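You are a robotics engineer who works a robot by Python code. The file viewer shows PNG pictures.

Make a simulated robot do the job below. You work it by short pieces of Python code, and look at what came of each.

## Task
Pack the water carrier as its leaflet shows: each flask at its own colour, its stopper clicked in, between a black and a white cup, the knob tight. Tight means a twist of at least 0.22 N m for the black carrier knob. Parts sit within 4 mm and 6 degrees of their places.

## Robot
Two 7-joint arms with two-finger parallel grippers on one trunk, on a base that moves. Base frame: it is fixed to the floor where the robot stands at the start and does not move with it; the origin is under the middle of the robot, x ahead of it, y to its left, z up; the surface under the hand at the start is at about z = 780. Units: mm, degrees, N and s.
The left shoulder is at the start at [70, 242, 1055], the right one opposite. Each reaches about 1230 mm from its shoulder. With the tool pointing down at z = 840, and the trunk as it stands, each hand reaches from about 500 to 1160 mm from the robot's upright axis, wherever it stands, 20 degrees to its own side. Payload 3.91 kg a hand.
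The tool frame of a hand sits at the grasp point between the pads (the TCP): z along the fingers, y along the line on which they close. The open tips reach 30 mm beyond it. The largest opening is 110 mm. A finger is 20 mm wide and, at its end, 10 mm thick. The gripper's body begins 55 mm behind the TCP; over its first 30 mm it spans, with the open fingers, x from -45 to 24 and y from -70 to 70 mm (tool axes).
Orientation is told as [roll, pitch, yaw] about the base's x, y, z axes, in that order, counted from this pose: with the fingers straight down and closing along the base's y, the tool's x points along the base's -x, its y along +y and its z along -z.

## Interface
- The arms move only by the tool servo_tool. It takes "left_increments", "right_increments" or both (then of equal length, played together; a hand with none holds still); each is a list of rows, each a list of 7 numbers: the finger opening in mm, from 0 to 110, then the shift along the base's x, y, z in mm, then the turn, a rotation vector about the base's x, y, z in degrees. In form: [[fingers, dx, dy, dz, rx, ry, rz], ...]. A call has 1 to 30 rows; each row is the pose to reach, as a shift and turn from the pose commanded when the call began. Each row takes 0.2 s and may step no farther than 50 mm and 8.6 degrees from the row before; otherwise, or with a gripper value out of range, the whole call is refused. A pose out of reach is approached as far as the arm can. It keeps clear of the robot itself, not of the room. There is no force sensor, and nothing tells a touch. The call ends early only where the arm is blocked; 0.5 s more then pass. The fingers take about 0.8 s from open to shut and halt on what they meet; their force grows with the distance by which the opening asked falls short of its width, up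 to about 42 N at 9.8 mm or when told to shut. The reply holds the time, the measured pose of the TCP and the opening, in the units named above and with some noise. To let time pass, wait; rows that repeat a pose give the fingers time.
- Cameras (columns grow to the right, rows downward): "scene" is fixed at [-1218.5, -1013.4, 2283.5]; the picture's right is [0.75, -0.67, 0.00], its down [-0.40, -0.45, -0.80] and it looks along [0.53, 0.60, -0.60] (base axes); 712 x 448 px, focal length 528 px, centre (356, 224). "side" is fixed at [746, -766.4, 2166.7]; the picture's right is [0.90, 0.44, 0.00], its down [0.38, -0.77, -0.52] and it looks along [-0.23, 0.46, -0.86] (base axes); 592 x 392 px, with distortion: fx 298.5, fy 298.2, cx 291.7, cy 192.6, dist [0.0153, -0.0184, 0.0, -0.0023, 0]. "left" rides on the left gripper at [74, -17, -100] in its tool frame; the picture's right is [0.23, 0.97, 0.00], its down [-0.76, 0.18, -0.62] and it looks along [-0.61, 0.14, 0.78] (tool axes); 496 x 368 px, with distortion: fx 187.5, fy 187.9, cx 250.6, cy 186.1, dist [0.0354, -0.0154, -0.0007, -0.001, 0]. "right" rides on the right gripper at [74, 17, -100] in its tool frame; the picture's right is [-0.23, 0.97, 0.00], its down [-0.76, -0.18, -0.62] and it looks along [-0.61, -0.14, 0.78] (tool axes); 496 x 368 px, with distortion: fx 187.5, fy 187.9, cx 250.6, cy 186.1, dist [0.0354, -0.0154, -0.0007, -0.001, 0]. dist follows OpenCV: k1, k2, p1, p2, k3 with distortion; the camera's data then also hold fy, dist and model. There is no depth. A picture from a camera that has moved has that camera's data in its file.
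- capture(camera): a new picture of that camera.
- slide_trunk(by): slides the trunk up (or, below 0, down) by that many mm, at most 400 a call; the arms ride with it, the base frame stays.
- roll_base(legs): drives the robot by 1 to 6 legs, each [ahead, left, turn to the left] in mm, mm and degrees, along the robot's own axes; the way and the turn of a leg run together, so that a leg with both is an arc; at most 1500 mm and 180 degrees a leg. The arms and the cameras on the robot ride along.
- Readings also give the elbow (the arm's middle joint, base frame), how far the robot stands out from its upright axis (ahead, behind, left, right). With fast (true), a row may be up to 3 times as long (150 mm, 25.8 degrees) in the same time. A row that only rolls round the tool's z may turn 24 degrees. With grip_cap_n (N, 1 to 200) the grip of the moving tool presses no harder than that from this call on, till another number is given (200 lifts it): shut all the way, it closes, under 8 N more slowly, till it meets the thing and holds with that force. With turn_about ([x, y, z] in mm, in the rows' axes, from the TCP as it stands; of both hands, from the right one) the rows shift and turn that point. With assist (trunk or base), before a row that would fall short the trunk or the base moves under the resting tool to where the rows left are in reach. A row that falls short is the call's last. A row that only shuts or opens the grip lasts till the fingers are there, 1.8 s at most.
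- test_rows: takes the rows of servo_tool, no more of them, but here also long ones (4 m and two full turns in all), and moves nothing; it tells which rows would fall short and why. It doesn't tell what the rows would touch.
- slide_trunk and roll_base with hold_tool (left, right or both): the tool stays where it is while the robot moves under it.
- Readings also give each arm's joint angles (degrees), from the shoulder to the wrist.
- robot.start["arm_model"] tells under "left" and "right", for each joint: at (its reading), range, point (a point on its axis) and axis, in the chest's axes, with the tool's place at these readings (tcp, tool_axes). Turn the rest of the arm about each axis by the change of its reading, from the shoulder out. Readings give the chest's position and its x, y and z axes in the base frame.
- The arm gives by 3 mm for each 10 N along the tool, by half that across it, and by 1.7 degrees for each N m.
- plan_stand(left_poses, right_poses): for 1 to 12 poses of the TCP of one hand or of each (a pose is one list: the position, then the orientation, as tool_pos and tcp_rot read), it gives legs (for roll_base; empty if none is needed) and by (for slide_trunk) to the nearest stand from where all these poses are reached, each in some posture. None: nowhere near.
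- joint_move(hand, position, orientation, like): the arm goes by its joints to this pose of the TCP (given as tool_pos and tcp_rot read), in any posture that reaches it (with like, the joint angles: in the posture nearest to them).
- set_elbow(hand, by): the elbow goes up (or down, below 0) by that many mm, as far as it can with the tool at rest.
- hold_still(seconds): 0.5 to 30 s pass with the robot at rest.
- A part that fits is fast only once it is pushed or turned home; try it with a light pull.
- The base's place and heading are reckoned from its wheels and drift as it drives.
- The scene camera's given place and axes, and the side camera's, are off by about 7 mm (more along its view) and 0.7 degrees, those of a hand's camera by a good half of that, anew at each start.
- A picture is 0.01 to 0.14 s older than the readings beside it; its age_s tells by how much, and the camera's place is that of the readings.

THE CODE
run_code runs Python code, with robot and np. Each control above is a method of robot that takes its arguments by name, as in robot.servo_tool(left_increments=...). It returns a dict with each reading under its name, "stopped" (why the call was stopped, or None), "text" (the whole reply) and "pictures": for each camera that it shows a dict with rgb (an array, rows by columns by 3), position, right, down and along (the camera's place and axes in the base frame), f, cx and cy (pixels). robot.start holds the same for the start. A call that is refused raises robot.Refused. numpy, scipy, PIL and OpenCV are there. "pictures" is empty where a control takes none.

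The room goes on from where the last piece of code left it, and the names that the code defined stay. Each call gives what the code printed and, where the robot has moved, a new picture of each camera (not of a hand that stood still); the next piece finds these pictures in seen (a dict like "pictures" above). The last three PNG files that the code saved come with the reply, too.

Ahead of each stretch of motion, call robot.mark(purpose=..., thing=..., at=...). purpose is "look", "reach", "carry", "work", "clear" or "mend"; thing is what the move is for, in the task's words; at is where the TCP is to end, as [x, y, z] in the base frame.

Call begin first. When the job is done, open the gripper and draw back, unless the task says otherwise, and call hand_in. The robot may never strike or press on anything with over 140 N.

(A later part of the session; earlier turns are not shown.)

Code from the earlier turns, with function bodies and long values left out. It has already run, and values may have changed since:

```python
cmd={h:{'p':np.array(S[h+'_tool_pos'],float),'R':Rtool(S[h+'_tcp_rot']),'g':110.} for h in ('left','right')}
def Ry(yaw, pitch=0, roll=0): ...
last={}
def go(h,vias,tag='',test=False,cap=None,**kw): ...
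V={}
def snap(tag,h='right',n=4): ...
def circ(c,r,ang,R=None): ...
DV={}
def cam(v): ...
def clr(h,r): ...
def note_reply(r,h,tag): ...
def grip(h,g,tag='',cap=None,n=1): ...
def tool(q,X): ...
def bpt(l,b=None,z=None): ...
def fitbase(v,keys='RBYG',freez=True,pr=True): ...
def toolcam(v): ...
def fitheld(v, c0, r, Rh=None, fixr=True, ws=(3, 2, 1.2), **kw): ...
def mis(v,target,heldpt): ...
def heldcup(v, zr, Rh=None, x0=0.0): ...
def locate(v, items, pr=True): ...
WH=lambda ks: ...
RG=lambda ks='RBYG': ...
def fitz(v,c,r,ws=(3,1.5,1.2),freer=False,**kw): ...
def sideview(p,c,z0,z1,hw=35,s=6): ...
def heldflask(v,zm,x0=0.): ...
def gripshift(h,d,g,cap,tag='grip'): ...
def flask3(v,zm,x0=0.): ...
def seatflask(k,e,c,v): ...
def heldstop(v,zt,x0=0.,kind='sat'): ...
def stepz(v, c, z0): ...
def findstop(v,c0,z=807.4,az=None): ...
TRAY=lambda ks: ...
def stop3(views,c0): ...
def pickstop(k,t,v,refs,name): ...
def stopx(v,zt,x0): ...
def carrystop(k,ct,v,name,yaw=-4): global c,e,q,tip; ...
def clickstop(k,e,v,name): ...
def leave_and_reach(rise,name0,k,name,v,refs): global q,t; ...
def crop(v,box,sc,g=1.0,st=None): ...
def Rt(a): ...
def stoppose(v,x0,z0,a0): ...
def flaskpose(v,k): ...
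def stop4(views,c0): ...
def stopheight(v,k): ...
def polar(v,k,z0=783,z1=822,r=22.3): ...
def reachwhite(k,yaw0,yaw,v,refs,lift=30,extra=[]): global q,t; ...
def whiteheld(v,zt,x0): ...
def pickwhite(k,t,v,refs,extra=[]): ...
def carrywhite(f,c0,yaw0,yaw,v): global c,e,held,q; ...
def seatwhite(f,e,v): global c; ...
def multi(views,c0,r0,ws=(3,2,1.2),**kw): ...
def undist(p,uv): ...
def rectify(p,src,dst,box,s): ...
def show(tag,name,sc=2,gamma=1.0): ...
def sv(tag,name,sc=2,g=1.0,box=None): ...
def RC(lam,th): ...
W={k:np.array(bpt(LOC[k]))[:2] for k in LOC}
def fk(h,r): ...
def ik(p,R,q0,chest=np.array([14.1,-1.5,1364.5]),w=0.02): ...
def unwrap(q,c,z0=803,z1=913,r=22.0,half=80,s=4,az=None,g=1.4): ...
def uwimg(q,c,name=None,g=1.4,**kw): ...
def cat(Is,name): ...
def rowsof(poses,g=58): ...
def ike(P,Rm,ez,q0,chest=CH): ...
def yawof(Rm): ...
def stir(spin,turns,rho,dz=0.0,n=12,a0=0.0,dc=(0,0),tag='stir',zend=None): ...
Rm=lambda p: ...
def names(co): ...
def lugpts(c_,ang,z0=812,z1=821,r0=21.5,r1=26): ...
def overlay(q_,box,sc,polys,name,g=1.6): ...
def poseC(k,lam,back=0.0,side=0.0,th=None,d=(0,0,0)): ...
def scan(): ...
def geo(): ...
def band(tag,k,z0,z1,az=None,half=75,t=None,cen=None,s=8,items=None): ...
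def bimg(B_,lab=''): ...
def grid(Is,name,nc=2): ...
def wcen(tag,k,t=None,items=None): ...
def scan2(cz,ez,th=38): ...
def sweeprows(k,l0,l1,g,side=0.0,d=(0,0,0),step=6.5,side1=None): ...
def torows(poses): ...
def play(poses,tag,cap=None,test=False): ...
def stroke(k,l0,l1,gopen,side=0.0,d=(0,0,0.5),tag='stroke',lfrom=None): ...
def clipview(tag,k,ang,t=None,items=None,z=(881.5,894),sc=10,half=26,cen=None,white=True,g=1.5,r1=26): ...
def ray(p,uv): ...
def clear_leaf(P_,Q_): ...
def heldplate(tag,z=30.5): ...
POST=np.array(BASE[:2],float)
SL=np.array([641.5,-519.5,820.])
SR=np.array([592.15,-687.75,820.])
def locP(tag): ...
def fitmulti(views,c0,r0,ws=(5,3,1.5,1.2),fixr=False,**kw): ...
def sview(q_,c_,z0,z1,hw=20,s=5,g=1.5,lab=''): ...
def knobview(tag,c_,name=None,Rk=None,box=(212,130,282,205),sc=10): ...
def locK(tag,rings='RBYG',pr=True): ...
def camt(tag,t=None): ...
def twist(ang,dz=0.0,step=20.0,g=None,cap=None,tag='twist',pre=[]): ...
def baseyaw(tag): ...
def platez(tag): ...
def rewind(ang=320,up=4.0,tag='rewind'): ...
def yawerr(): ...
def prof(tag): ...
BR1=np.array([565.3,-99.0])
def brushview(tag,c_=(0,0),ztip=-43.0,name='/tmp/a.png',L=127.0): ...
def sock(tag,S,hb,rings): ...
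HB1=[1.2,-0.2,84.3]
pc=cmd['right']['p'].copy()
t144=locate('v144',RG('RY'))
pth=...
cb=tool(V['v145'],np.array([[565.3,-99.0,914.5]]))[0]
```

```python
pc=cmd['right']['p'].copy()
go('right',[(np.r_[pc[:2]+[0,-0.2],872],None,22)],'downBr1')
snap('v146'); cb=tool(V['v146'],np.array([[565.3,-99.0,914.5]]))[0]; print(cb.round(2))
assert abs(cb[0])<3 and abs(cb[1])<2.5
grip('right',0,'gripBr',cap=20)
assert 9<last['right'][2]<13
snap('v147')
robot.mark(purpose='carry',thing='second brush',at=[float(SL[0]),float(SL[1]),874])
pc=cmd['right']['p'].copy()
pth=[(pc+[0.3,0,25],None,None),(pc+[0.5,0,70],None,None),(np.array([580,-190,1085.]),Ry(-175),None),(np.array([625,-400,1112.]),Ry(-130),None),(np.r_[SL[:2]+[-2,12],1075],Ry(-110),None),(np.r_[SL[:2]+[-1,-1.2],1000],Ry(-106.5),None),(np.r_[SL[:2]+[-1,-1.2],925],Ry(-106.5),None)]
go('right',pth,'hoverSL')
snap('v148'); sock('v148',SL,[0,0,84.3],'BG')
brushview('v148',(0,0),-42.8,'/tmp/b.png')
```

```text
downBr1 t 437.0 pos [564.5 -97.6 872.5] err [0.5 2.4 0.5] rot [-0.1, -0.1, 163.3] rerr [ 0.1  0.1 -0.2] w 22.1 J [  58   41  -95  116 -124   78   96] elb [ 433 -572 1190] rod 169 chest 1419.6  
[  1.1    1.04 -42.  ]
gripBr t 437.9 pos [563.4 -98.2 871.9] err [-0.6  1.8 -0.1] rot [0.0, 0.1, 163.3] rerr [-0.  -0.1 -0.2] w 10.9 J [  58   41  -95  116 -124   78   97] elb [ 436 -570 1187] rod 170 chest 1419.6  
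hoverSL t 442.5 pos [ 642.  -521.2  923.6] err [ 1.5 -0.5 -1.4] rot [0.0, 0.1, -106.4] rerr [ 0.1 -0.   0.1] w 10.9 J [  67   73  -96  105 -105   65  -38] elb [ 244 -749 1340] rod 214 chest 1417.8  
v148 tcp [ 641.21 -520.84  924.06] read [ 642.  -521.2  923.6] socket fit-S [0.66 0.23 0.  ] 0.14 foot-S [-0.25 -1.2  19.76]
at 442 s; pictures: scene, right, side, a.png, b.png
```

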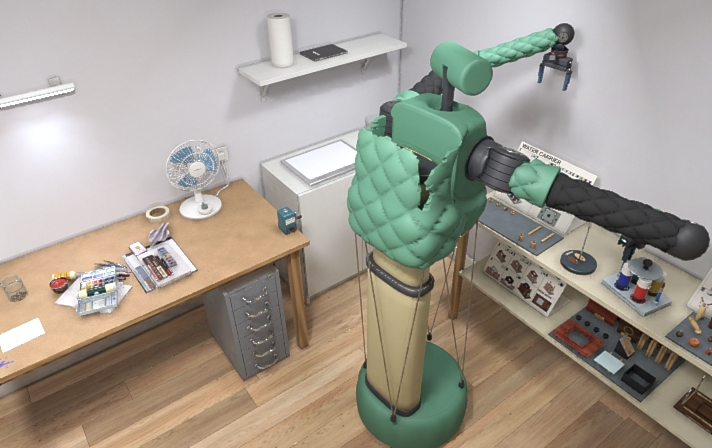

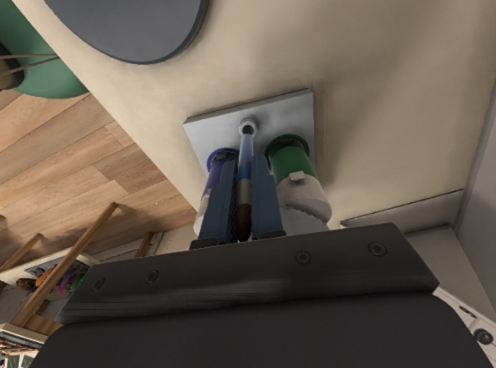

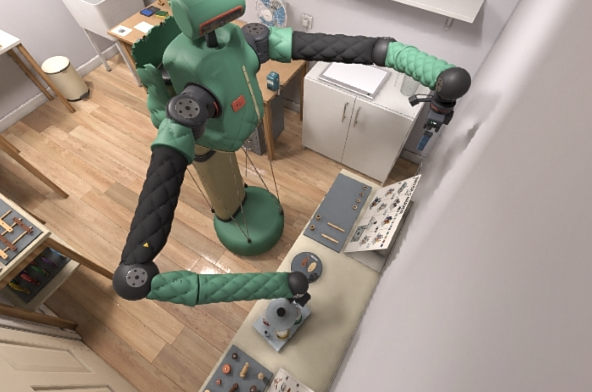

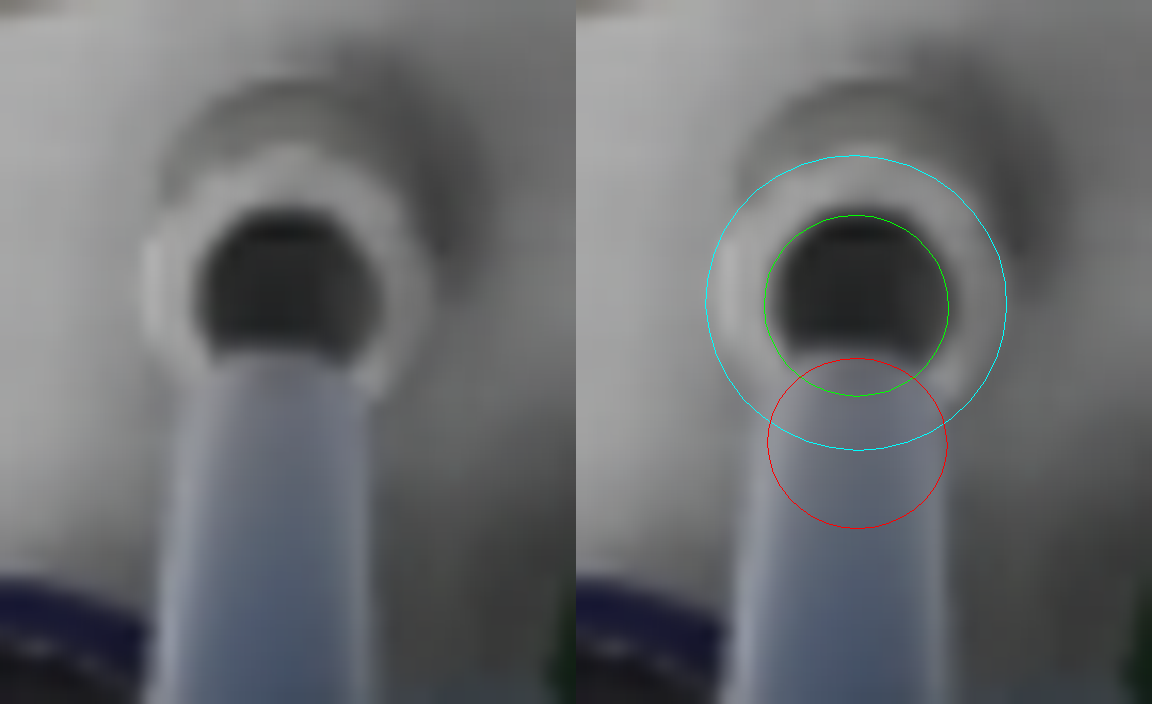

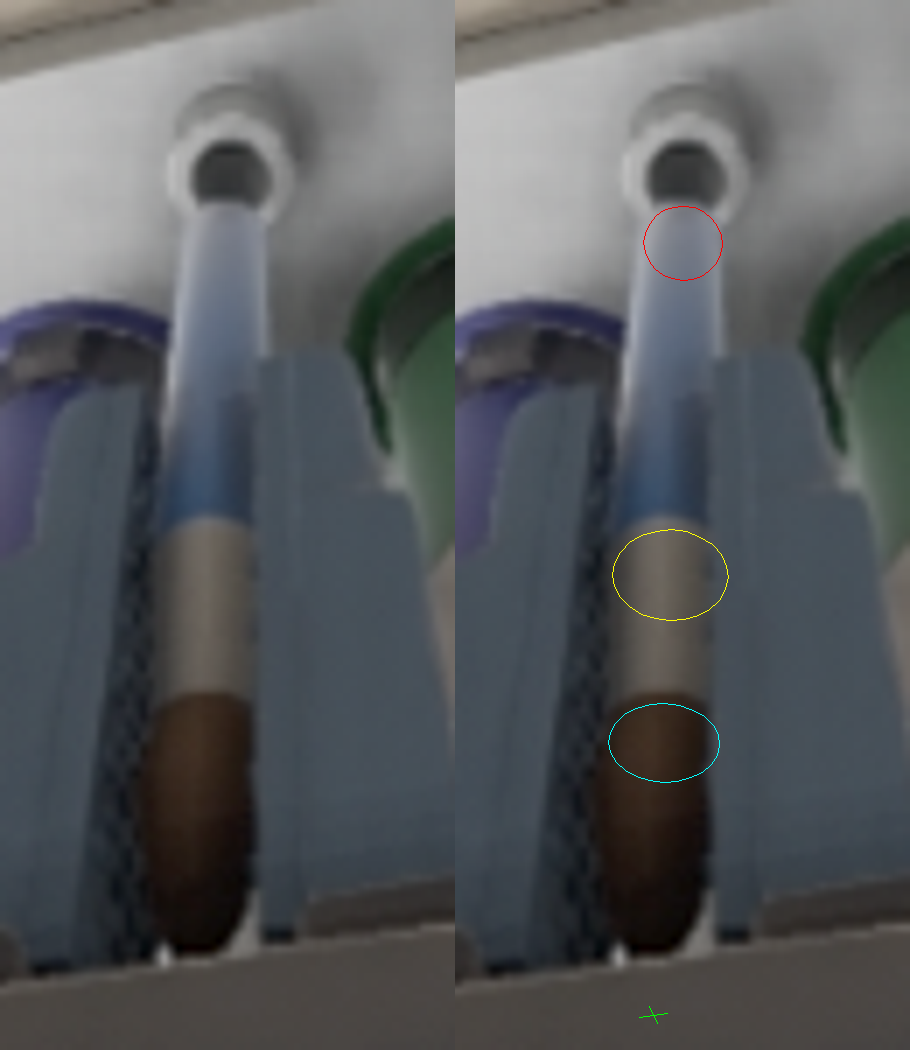

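```python
robot.mark(purpose="carry",thing="second brush",at=[641.4,-520.0,872])
R=cmd['right']['R']
play([(np.array([641.1,-520.2,918.]),R,0),(np.array([641.4,-520.0,911.]),R,0),(np.array([641.4,-520.0,908.5]),R,0)],'v149')
snap('v149'); sock('v149',SL,[0.7,-0.3,84.3],'BG')
```

```text
v149 t 443.4 pos [ 642.3 -518.6  907.5] err [ 0.9  1.4 -1. ] rot [-0.1, 0.1, -106.4] rerr [0.1 0.1 0.1] w 10.9 J [  66   72  -96  104 -106   64  -38] elb [ 250 -747 1336] rod 203 chest 1417.8  
v149 tcp [ 640.16 -520.12  906.92] read [ 642.3 -518.6  907.5] socket fit-S [-0.01  0.1   0.  ] 0.25 foot-S [-1.53  0.32  2.62]
at 443 s; pictures: scene, right, side, a.png
```

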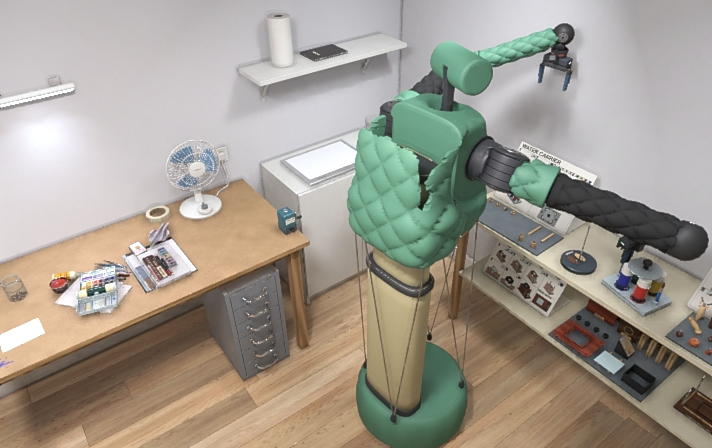

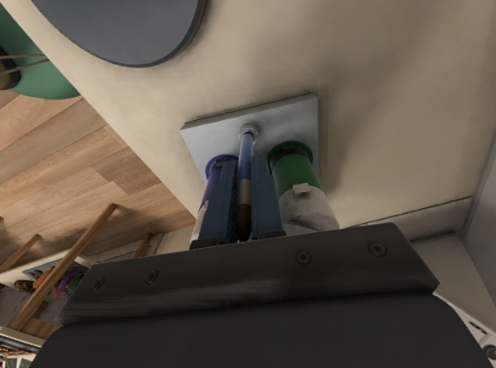

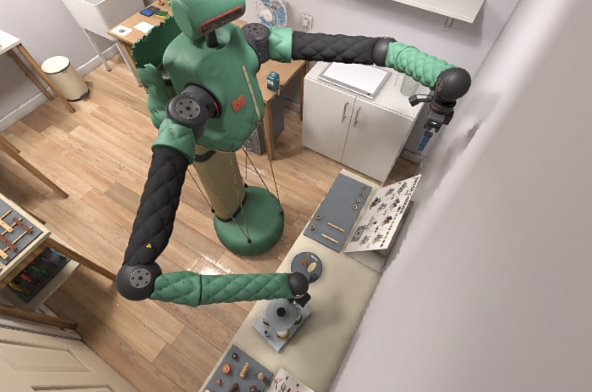

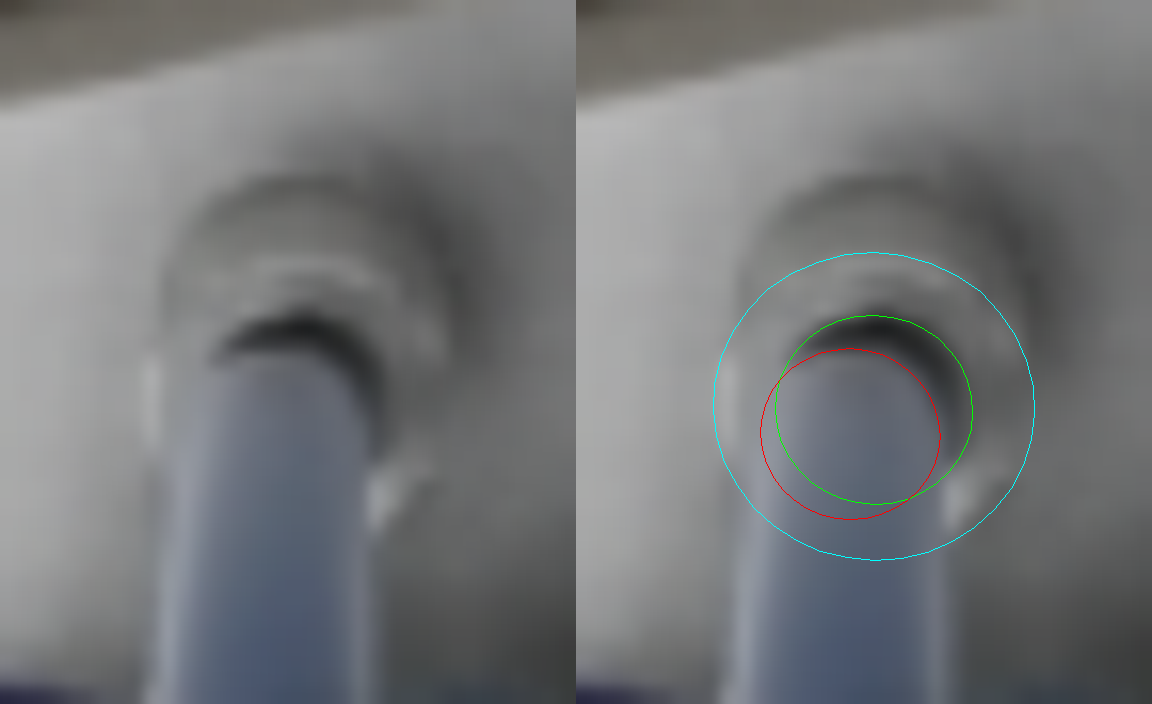

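```python
R=cmd['right']['R']
play([(np.array([642.4,-520.4,907.5]),R,0),(np.array([642.4,-520.4,904.5]),R,0),(np.array([642.4,-520.4,901.5]),R,0)],'v150')
snap('v150'); sock('v150',SL,[0.7,0.1,84.3],'BG')
```

```text
v150 t 444.4 pos [ 643.3 -519.7  901.1] err [ 0.9  0.7 -0.4] rot [0.0, 0.1, -106.4] rerr [ 0.1 -0.   0.1] w 10.9 J [  65   72  -96  104 -106   63  -38] elb [ 252 -743 1330] rod 200 chest 1417.8  
v150 tcp [ 641.5  -520.7   900.96] read [ 643.3 -519.7  901.1] socket fit-S [0.26 0.24 0.  ] 0.21 foot-S [ 0.34 -0.41 -3.34]
at 444 s; pictures: scene, right, side, a.png
```

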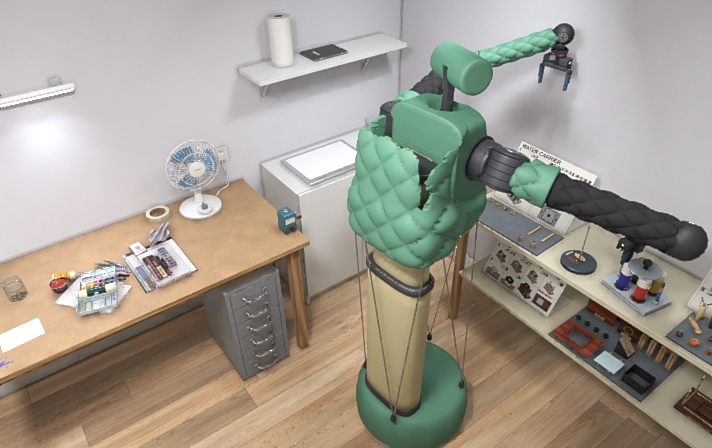

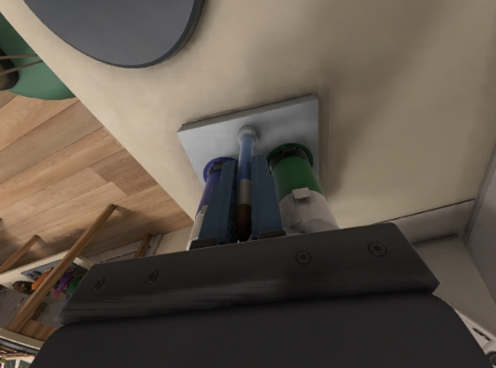

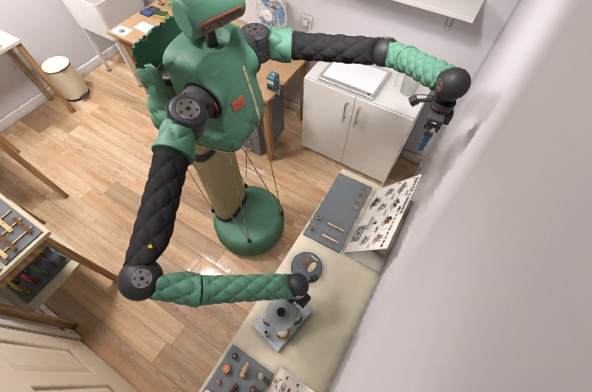

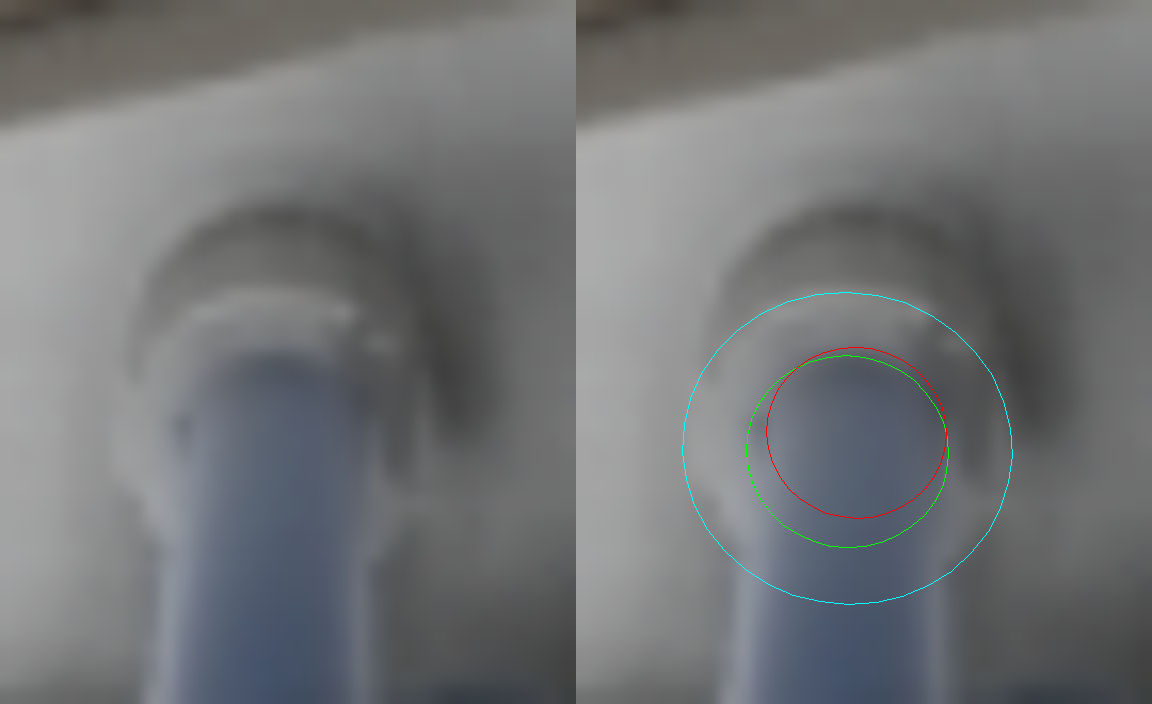

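```python
R=cmd['right']['R']
play([(np.array([642.4,-520.3,z]),R,0) for z in (897,891,885,880,876,873.5,872)],'v151')
snap('v151'); sock('v151',SL,[0.7,0.1,84.3],'BG')
sv('v151','/tmp/b.png',3,1.3,(150,80,360,280))
```

```text
v151 t 446.2 pos [ 643.7 -520.4  872.3] err [ 1.3 -0.1  0.3] rot [0.0, -0.1, -106.4] rerr [-0.1  0.   0.1] w 10.9 J [  63   71  -96  102 -107   61  -38] elb [ 261 -741 1319] rod 185 chest 1417.8  
v151 tcp [ 640.98 -520.68  872.37] read [ 643.7 -520.4  872.3] socket fit-S [ 1.25 -0.38  0.  ] 0.36 foot-S [ -0.27  -0.68 -31.93]
at 446 s; pictures: scene, right, side, a.png, b.png
```

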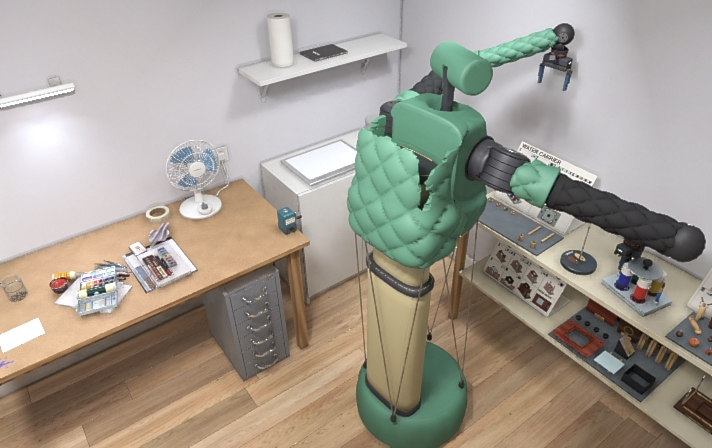

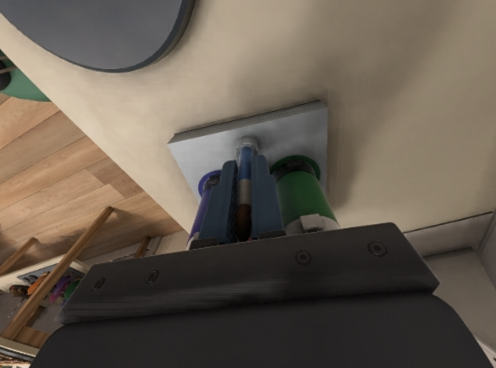

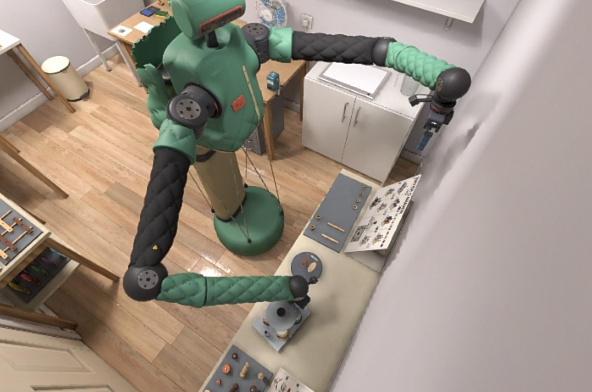

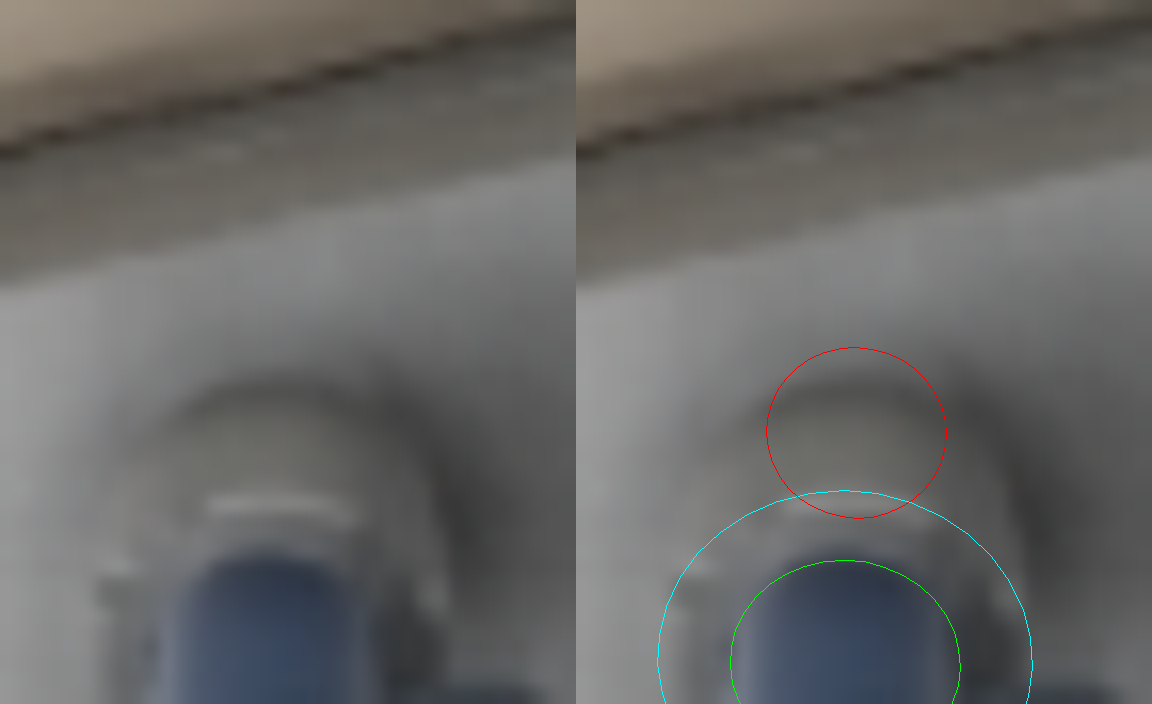

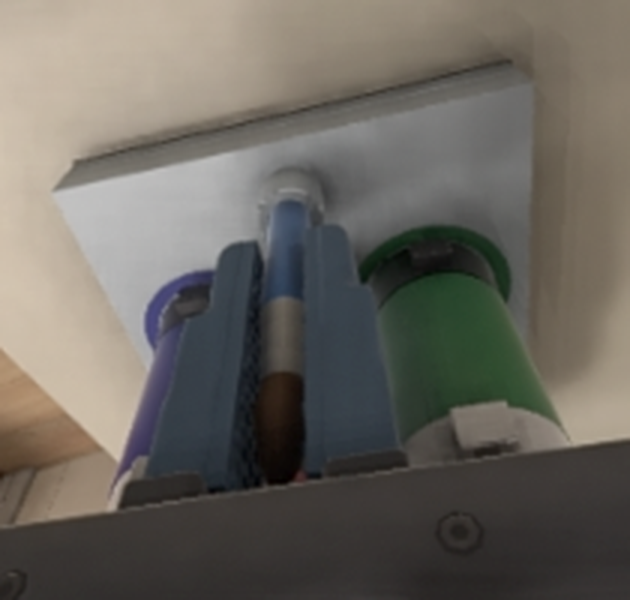

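```python
import cv2
from PIL import Image
for t in ('v148','v149','v150','v151'):
    im=V[t]['rgb'].astype(float)
    col=im[160:215,242:247].mean(1)
    br=col[:,2]-col[:,0]
    lum=col.mean(1)
    # ferrule lower edge : blue->grey ; upper edge : grey->brown
    d=np.diff(br); i=np.argmin(d[10:28])+10; w=-d[i-2:i+3].clip(max=0); e1=160+((np.arange(i-2,i+3)+.5)*w).sum()/w.sum()
    d=np.diff(lum); i=np.argmin(d[35:52])+35; w=-d[i-2:i+3].clip(max=0); e2=160+((np.arange(i-2,i+3)+.5)*w).sum()/w.sum()
    print(t,round(e1,2),round(e2,2))
print([k for k in V if k.startswith('v14') or k.startswith('v13')])
```

```text
v148 178.73 203.18
v149 178.72 203.21
v150 178.73 203.18
v151 178.7 203.23
['v13', 'v14', 'v130a', 'v130b', 'v130c', 'v130d', 'v130e', 'v130f', 'v131', 'v131g', 'v132a', 'v132b', 'v132c', 'v132d', 'v133', 'v134', 'v135', 'v136', 'v137', 'v138', 'v139', 'v140', 'v141', 'v142', 'v143', 'v144', 'v145', 'v146', 'v147', 'v148', 'v149']
at 446 s; pictures: none, as the robot has not moved
```

```python
for t in ['v%d'%i for i in range(137,152)]:
    im=V[t]['rgb'].astype(float)
    col=im[160:215,242:247].mean(1)
    br=col[:,2]-col[:,0]
    lum=col.mean(1)
    try:
        d=np.diff(br); i=np.argmin(d[10:28])+10; w=-d[i-2:i+3].clip(max=0); e1=160+((np.arange(i-2,i+3)+.5)*w).sum()/w.sum()
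        d=np.diff(lum); i=np.argmin(d[35:52])+35; w=-d[i-2:i+3].clip(max=0); e2=160+((np.arange(i-2,i+3)+.5)*w).sum()/w.sum()
    except Exception as e: e1=e2=0
    print(t,V[t]['tcp'],V[t]['cp'].round(1),V[t]['w'],round(e1,2),round(e2,2))
```

```text
v137 [ 562.4 -163.8  872.1] [ 560.4 -164.1  872. ] 11.1 178.7 202.79
v138 [ 593.2 -688.4  920.7] [ 591.6 -689.2  925. ] 11.1 178.68 203.2
v139 [ 592.9 -688.8  906.2] [ 591.6 -688.2  909.5] 11.1 178.61 203.21
v140 [ 592.5 -687.9  902.6] [ 590.8 -687.8  902.5] 11.1 178.58 203.24
v141 [ 592.1 -685.1  898. ] [ 591.  -687.4  897.5] 11.1 178.61 202.96
v142 [ 593.1 -686.8  874.2] [ 591.3 -687.8  872. ] 11.1 178.56 202.77
v143 [ 593.5 -686.6  873.1] [ 591.3 -687.8  872. ] 26.3 179.59 204.6
v144 [ 589.8 -691.3  978.3] [ 589.3 -692.8  977. ] 33.1 185.5 212.13
v145 [565.7 -98.6 900. ] [564.  -99.8 900. ] 28.3 177.68 199.17
v146 [564.5 -97.6 872.5] [ 564. -100.  872.] 22.1 178.8 203.38
v147 [563.4 -98.2 871.9] [ 564. -100.  872.] 10.9 178.67 203.19
v148 [ 642.  -521.2  923.6] [ 640.5 -520.7  925. ] 10.9 178.73 203.18
v149 [ 642.3 -518.6  907.5] [ 641.4 -520.   908.5] 10.9 178.72 203.21
v150 [ 643.3 -519.7  901.1] [ 642.4 -520.4  901.5] 10.9 178.73 203.18
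v151 [ 643.7 -520.4  872.3] [ 642.4 -520.3  872. ] 10.9 178.7 203.23
at 446 s; pictures: none, as the robot has not moved
```

```python
R=cmd['right']['R']
x,y=642.4,-520.3
poses=[(np.array([x,y,872.]),R,26),(np.array([x,y,872.]),R,26),(np.array([x,y,880.]),R,26),(np.array([x,y,900.]),R,26),(np.array([x,y,930.]),R,26),(np.array([x,y+1,962.]),R,28),(np.array([x,y+5,992.]),R,55),(np.array([x,y+14,1018.]),R,85),(np.array([x,y+26,1038.]),R,110),(np.array([x,y+34,1048.]),R,110),(np.array([x,y+36,1050.]),R,110)]
play(poses,'t',test=True)
```

```text
11 every row is in reach
at 446 s; pictures: scene, side
```

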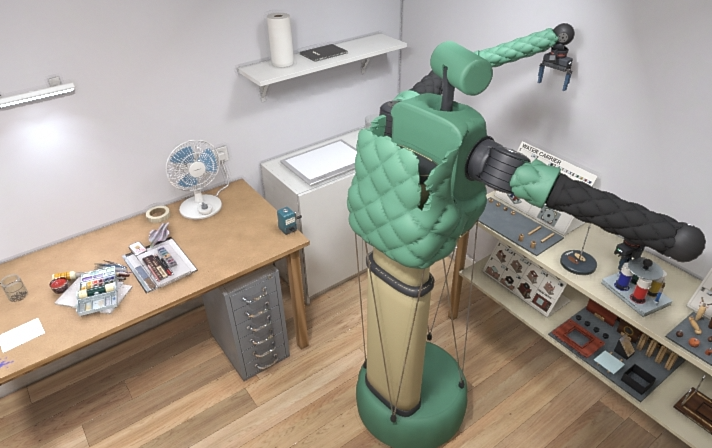

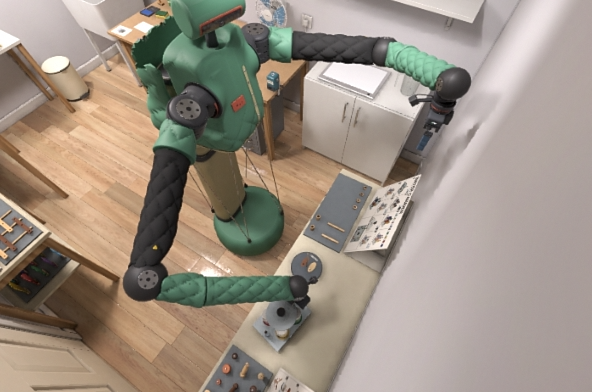

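```python
robot.mark(purpose="clear",thing="second brush",at=[642.4,-484.3,1050])
grip('right',26,'rel')
play(poses[2:],'v152')
snap('v152',n=8)
sv('v152','/tmp/b.png',5,1.3,(160,80,340,250))
```

```text
rel t 447.0 pos [ 643.4 -518.4  871.8] err [ 1.   1.9 -0.2] rot [-0.1, -0.1, -106.4] rerr [-0.1  0.1  0.1] w 25.8 J [  64   70  -97  101 -107   61  -37] elb [ 262 -737 1325] rod 182 chest 1420.0  
v152 t 449.2 pos [ 640.5 -483.1 1049.7] err [-1.9  1.2 -0.3] rot [0.1, 0.1, -106.5] rerr [ 0.1 -0.1 -0. ] w 109.8 J [  75   76  -92  114 -101   76  -34] elb [ 233 -756 1373] rod 292 chest 1418.4
at 449 s; pictures: scene, right, side, b.png
```

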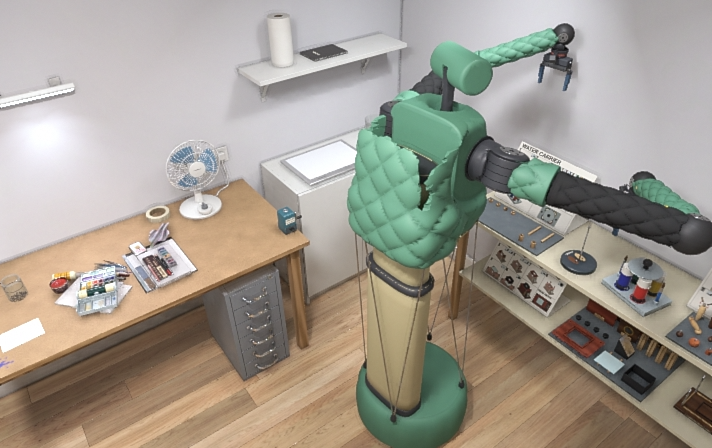

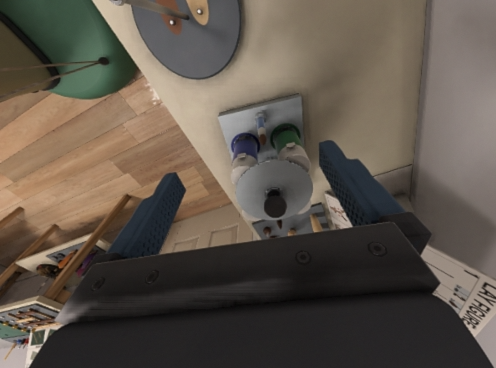

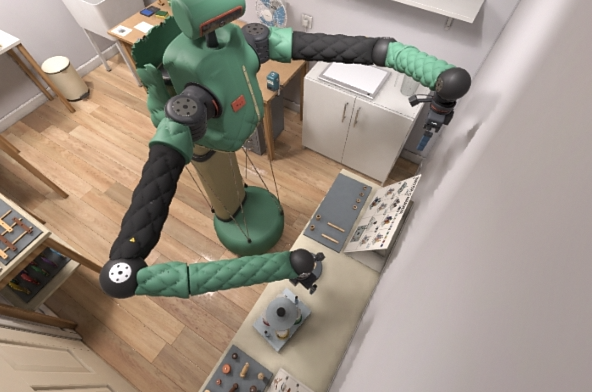

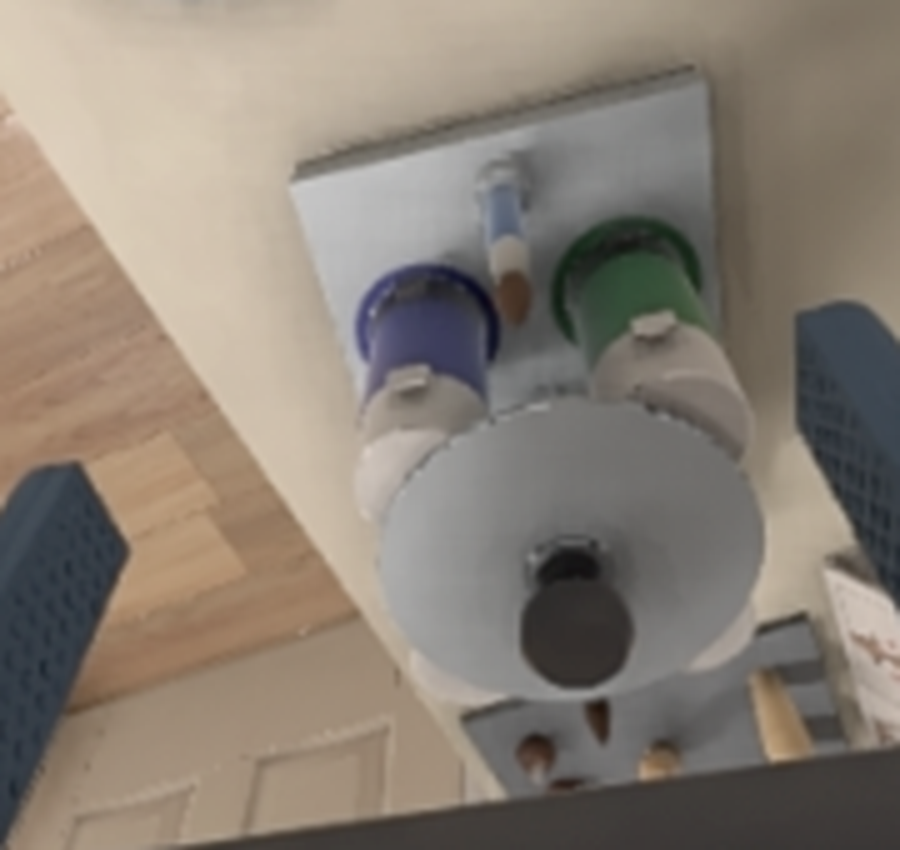

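```python
DV.pop('v152',None)
t1=locate('v152',RG('BG'),pr=False); q_=cam('v152'); print(t1,V['v152']['tcp'])
A=np.arange(0,361,10)
P=[]
for S in (SL,SR):
    P.append(([np.r_[S[:2],z] for z in (820,917)],(255,0,0)))
    P.append((circ(np.r_[S[:2],868.],5.7,A),(255,255,0)))
    P.append((circ(np.r_[S[:2],917.],1.5,A),(0,255,0)))
for k in 'BGRY': P.append((circ(np.r_[W[k],910.],21.7,A),(0,255,255)))
P.append((circ(np.r_[POST[:2],953.],3,A),(255,0,255)))
I=overlay(q_,(215,95,325,240),7,P,None,g=1.3); I.save('/tmp/a.png')
L=[]
for k in 'BG':
    L.append(clipview('v152',k,73.5,t1,half=12,sc=14,z=(880,891),white=False,cen=W[k]))
    L.append(clipview('v152',k,73.5,t1,half=12,sc=14,z=(811,821),white=False,cen=W[k]))
grid(L,'/tmp/b.png',4)
def av(c,n=6): return np.mean([robot.capture(camera=c)['pictures'][c]['rgb'].astype(float) for _ in range(n)],0)
s1=av('scene'); d1=av('side')
s0=robot.start['pictures']['scene']['rgb']; d0=robot.start['pictures']['side']['rgb']
def cr(im,b,s): return Image.fromarray(np.uint8(np.clip(im,0,255))).crop(b).resize(((b[2]-b[0])*s,(b[3]-b[1])*s),Image.BICUBIC)
a=[cr(s0,(470,130,712,430),2),cr(s1,(470,130,712,430),2),cr(d0,(190,160,430,392),2),cr(d1,(190,160,430,392),2)]
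O=Image.new('RGB',(970,1070)); O.paste(a[0],(0,0)); O.paste(a[1],(486,0)); O.paste(a[2],(0,604)); O.paste(a[3],(486,604)); O.save('/tmp/c.png')
```

```text
[ 638.83241832 -485.06178049 1048.34029642] [ 640.5 -483.1 1049.7]
at 449 s; pictures: a.png, b.png, c.png
```

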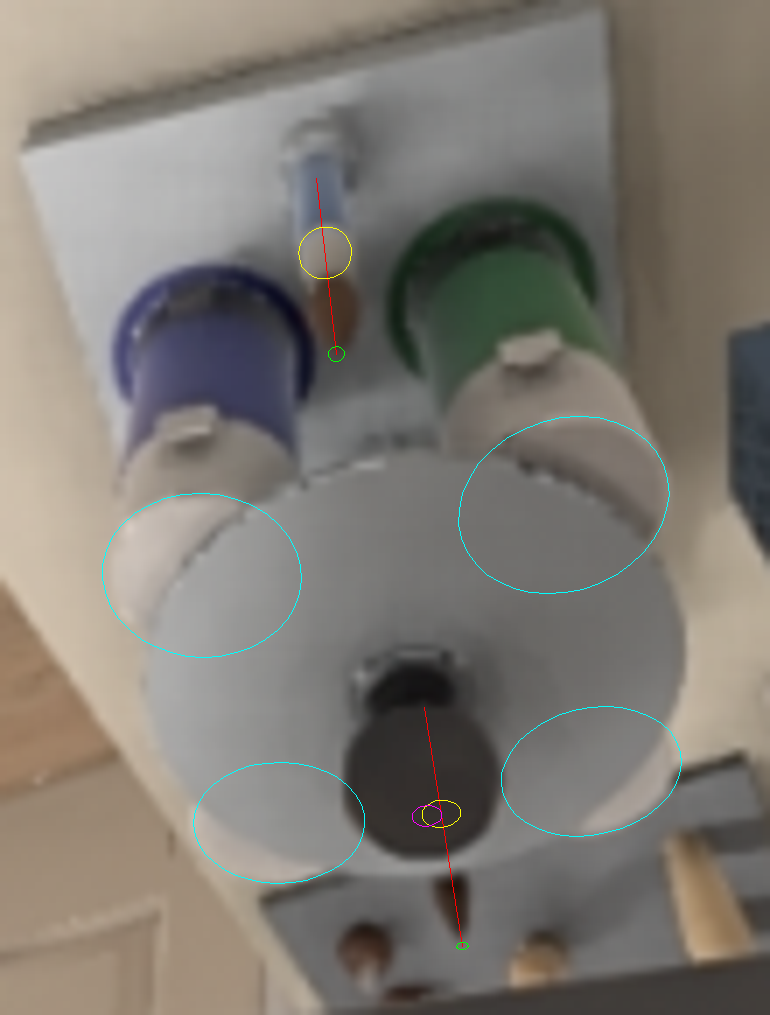

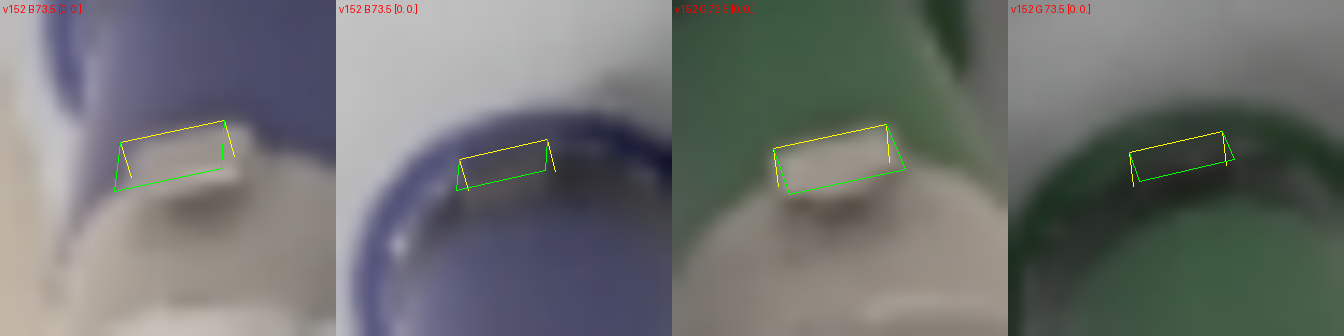

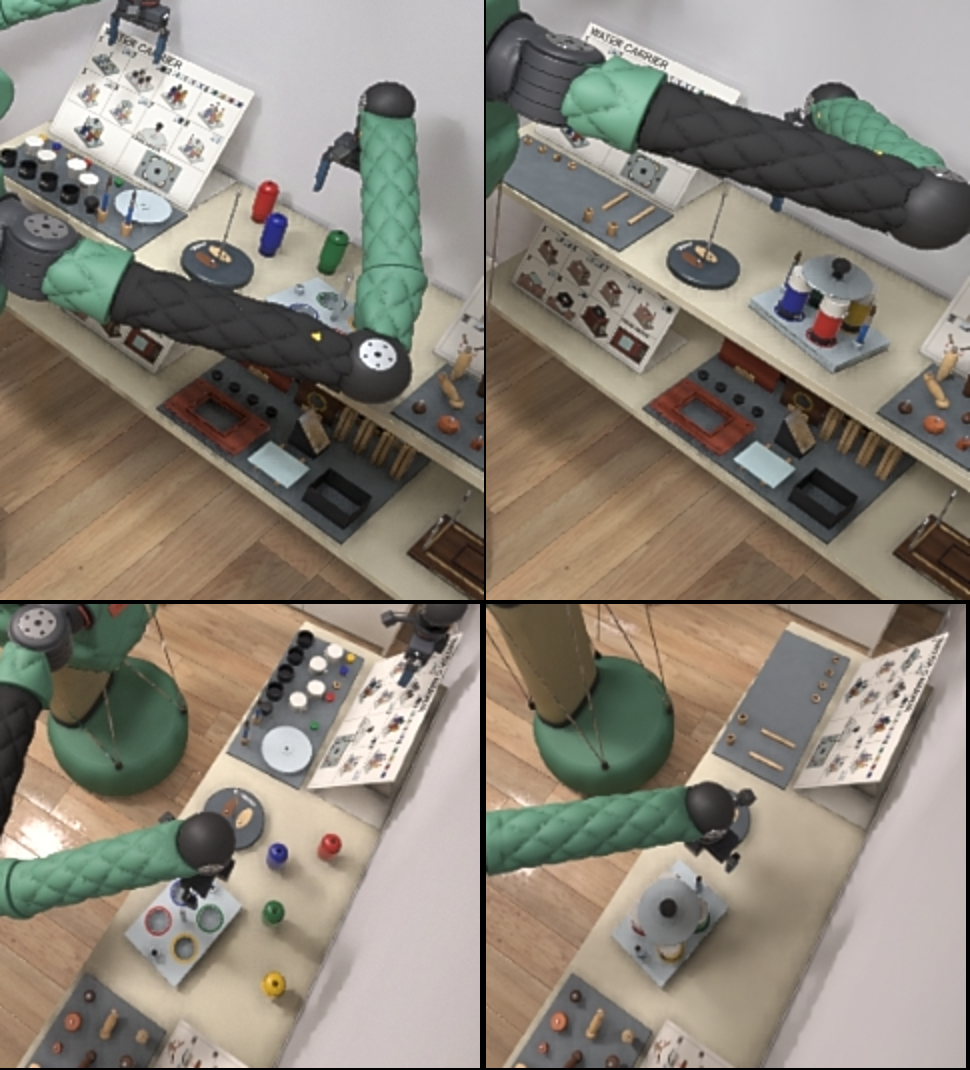

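Request:
hand_in()

```text
Handed in.
```

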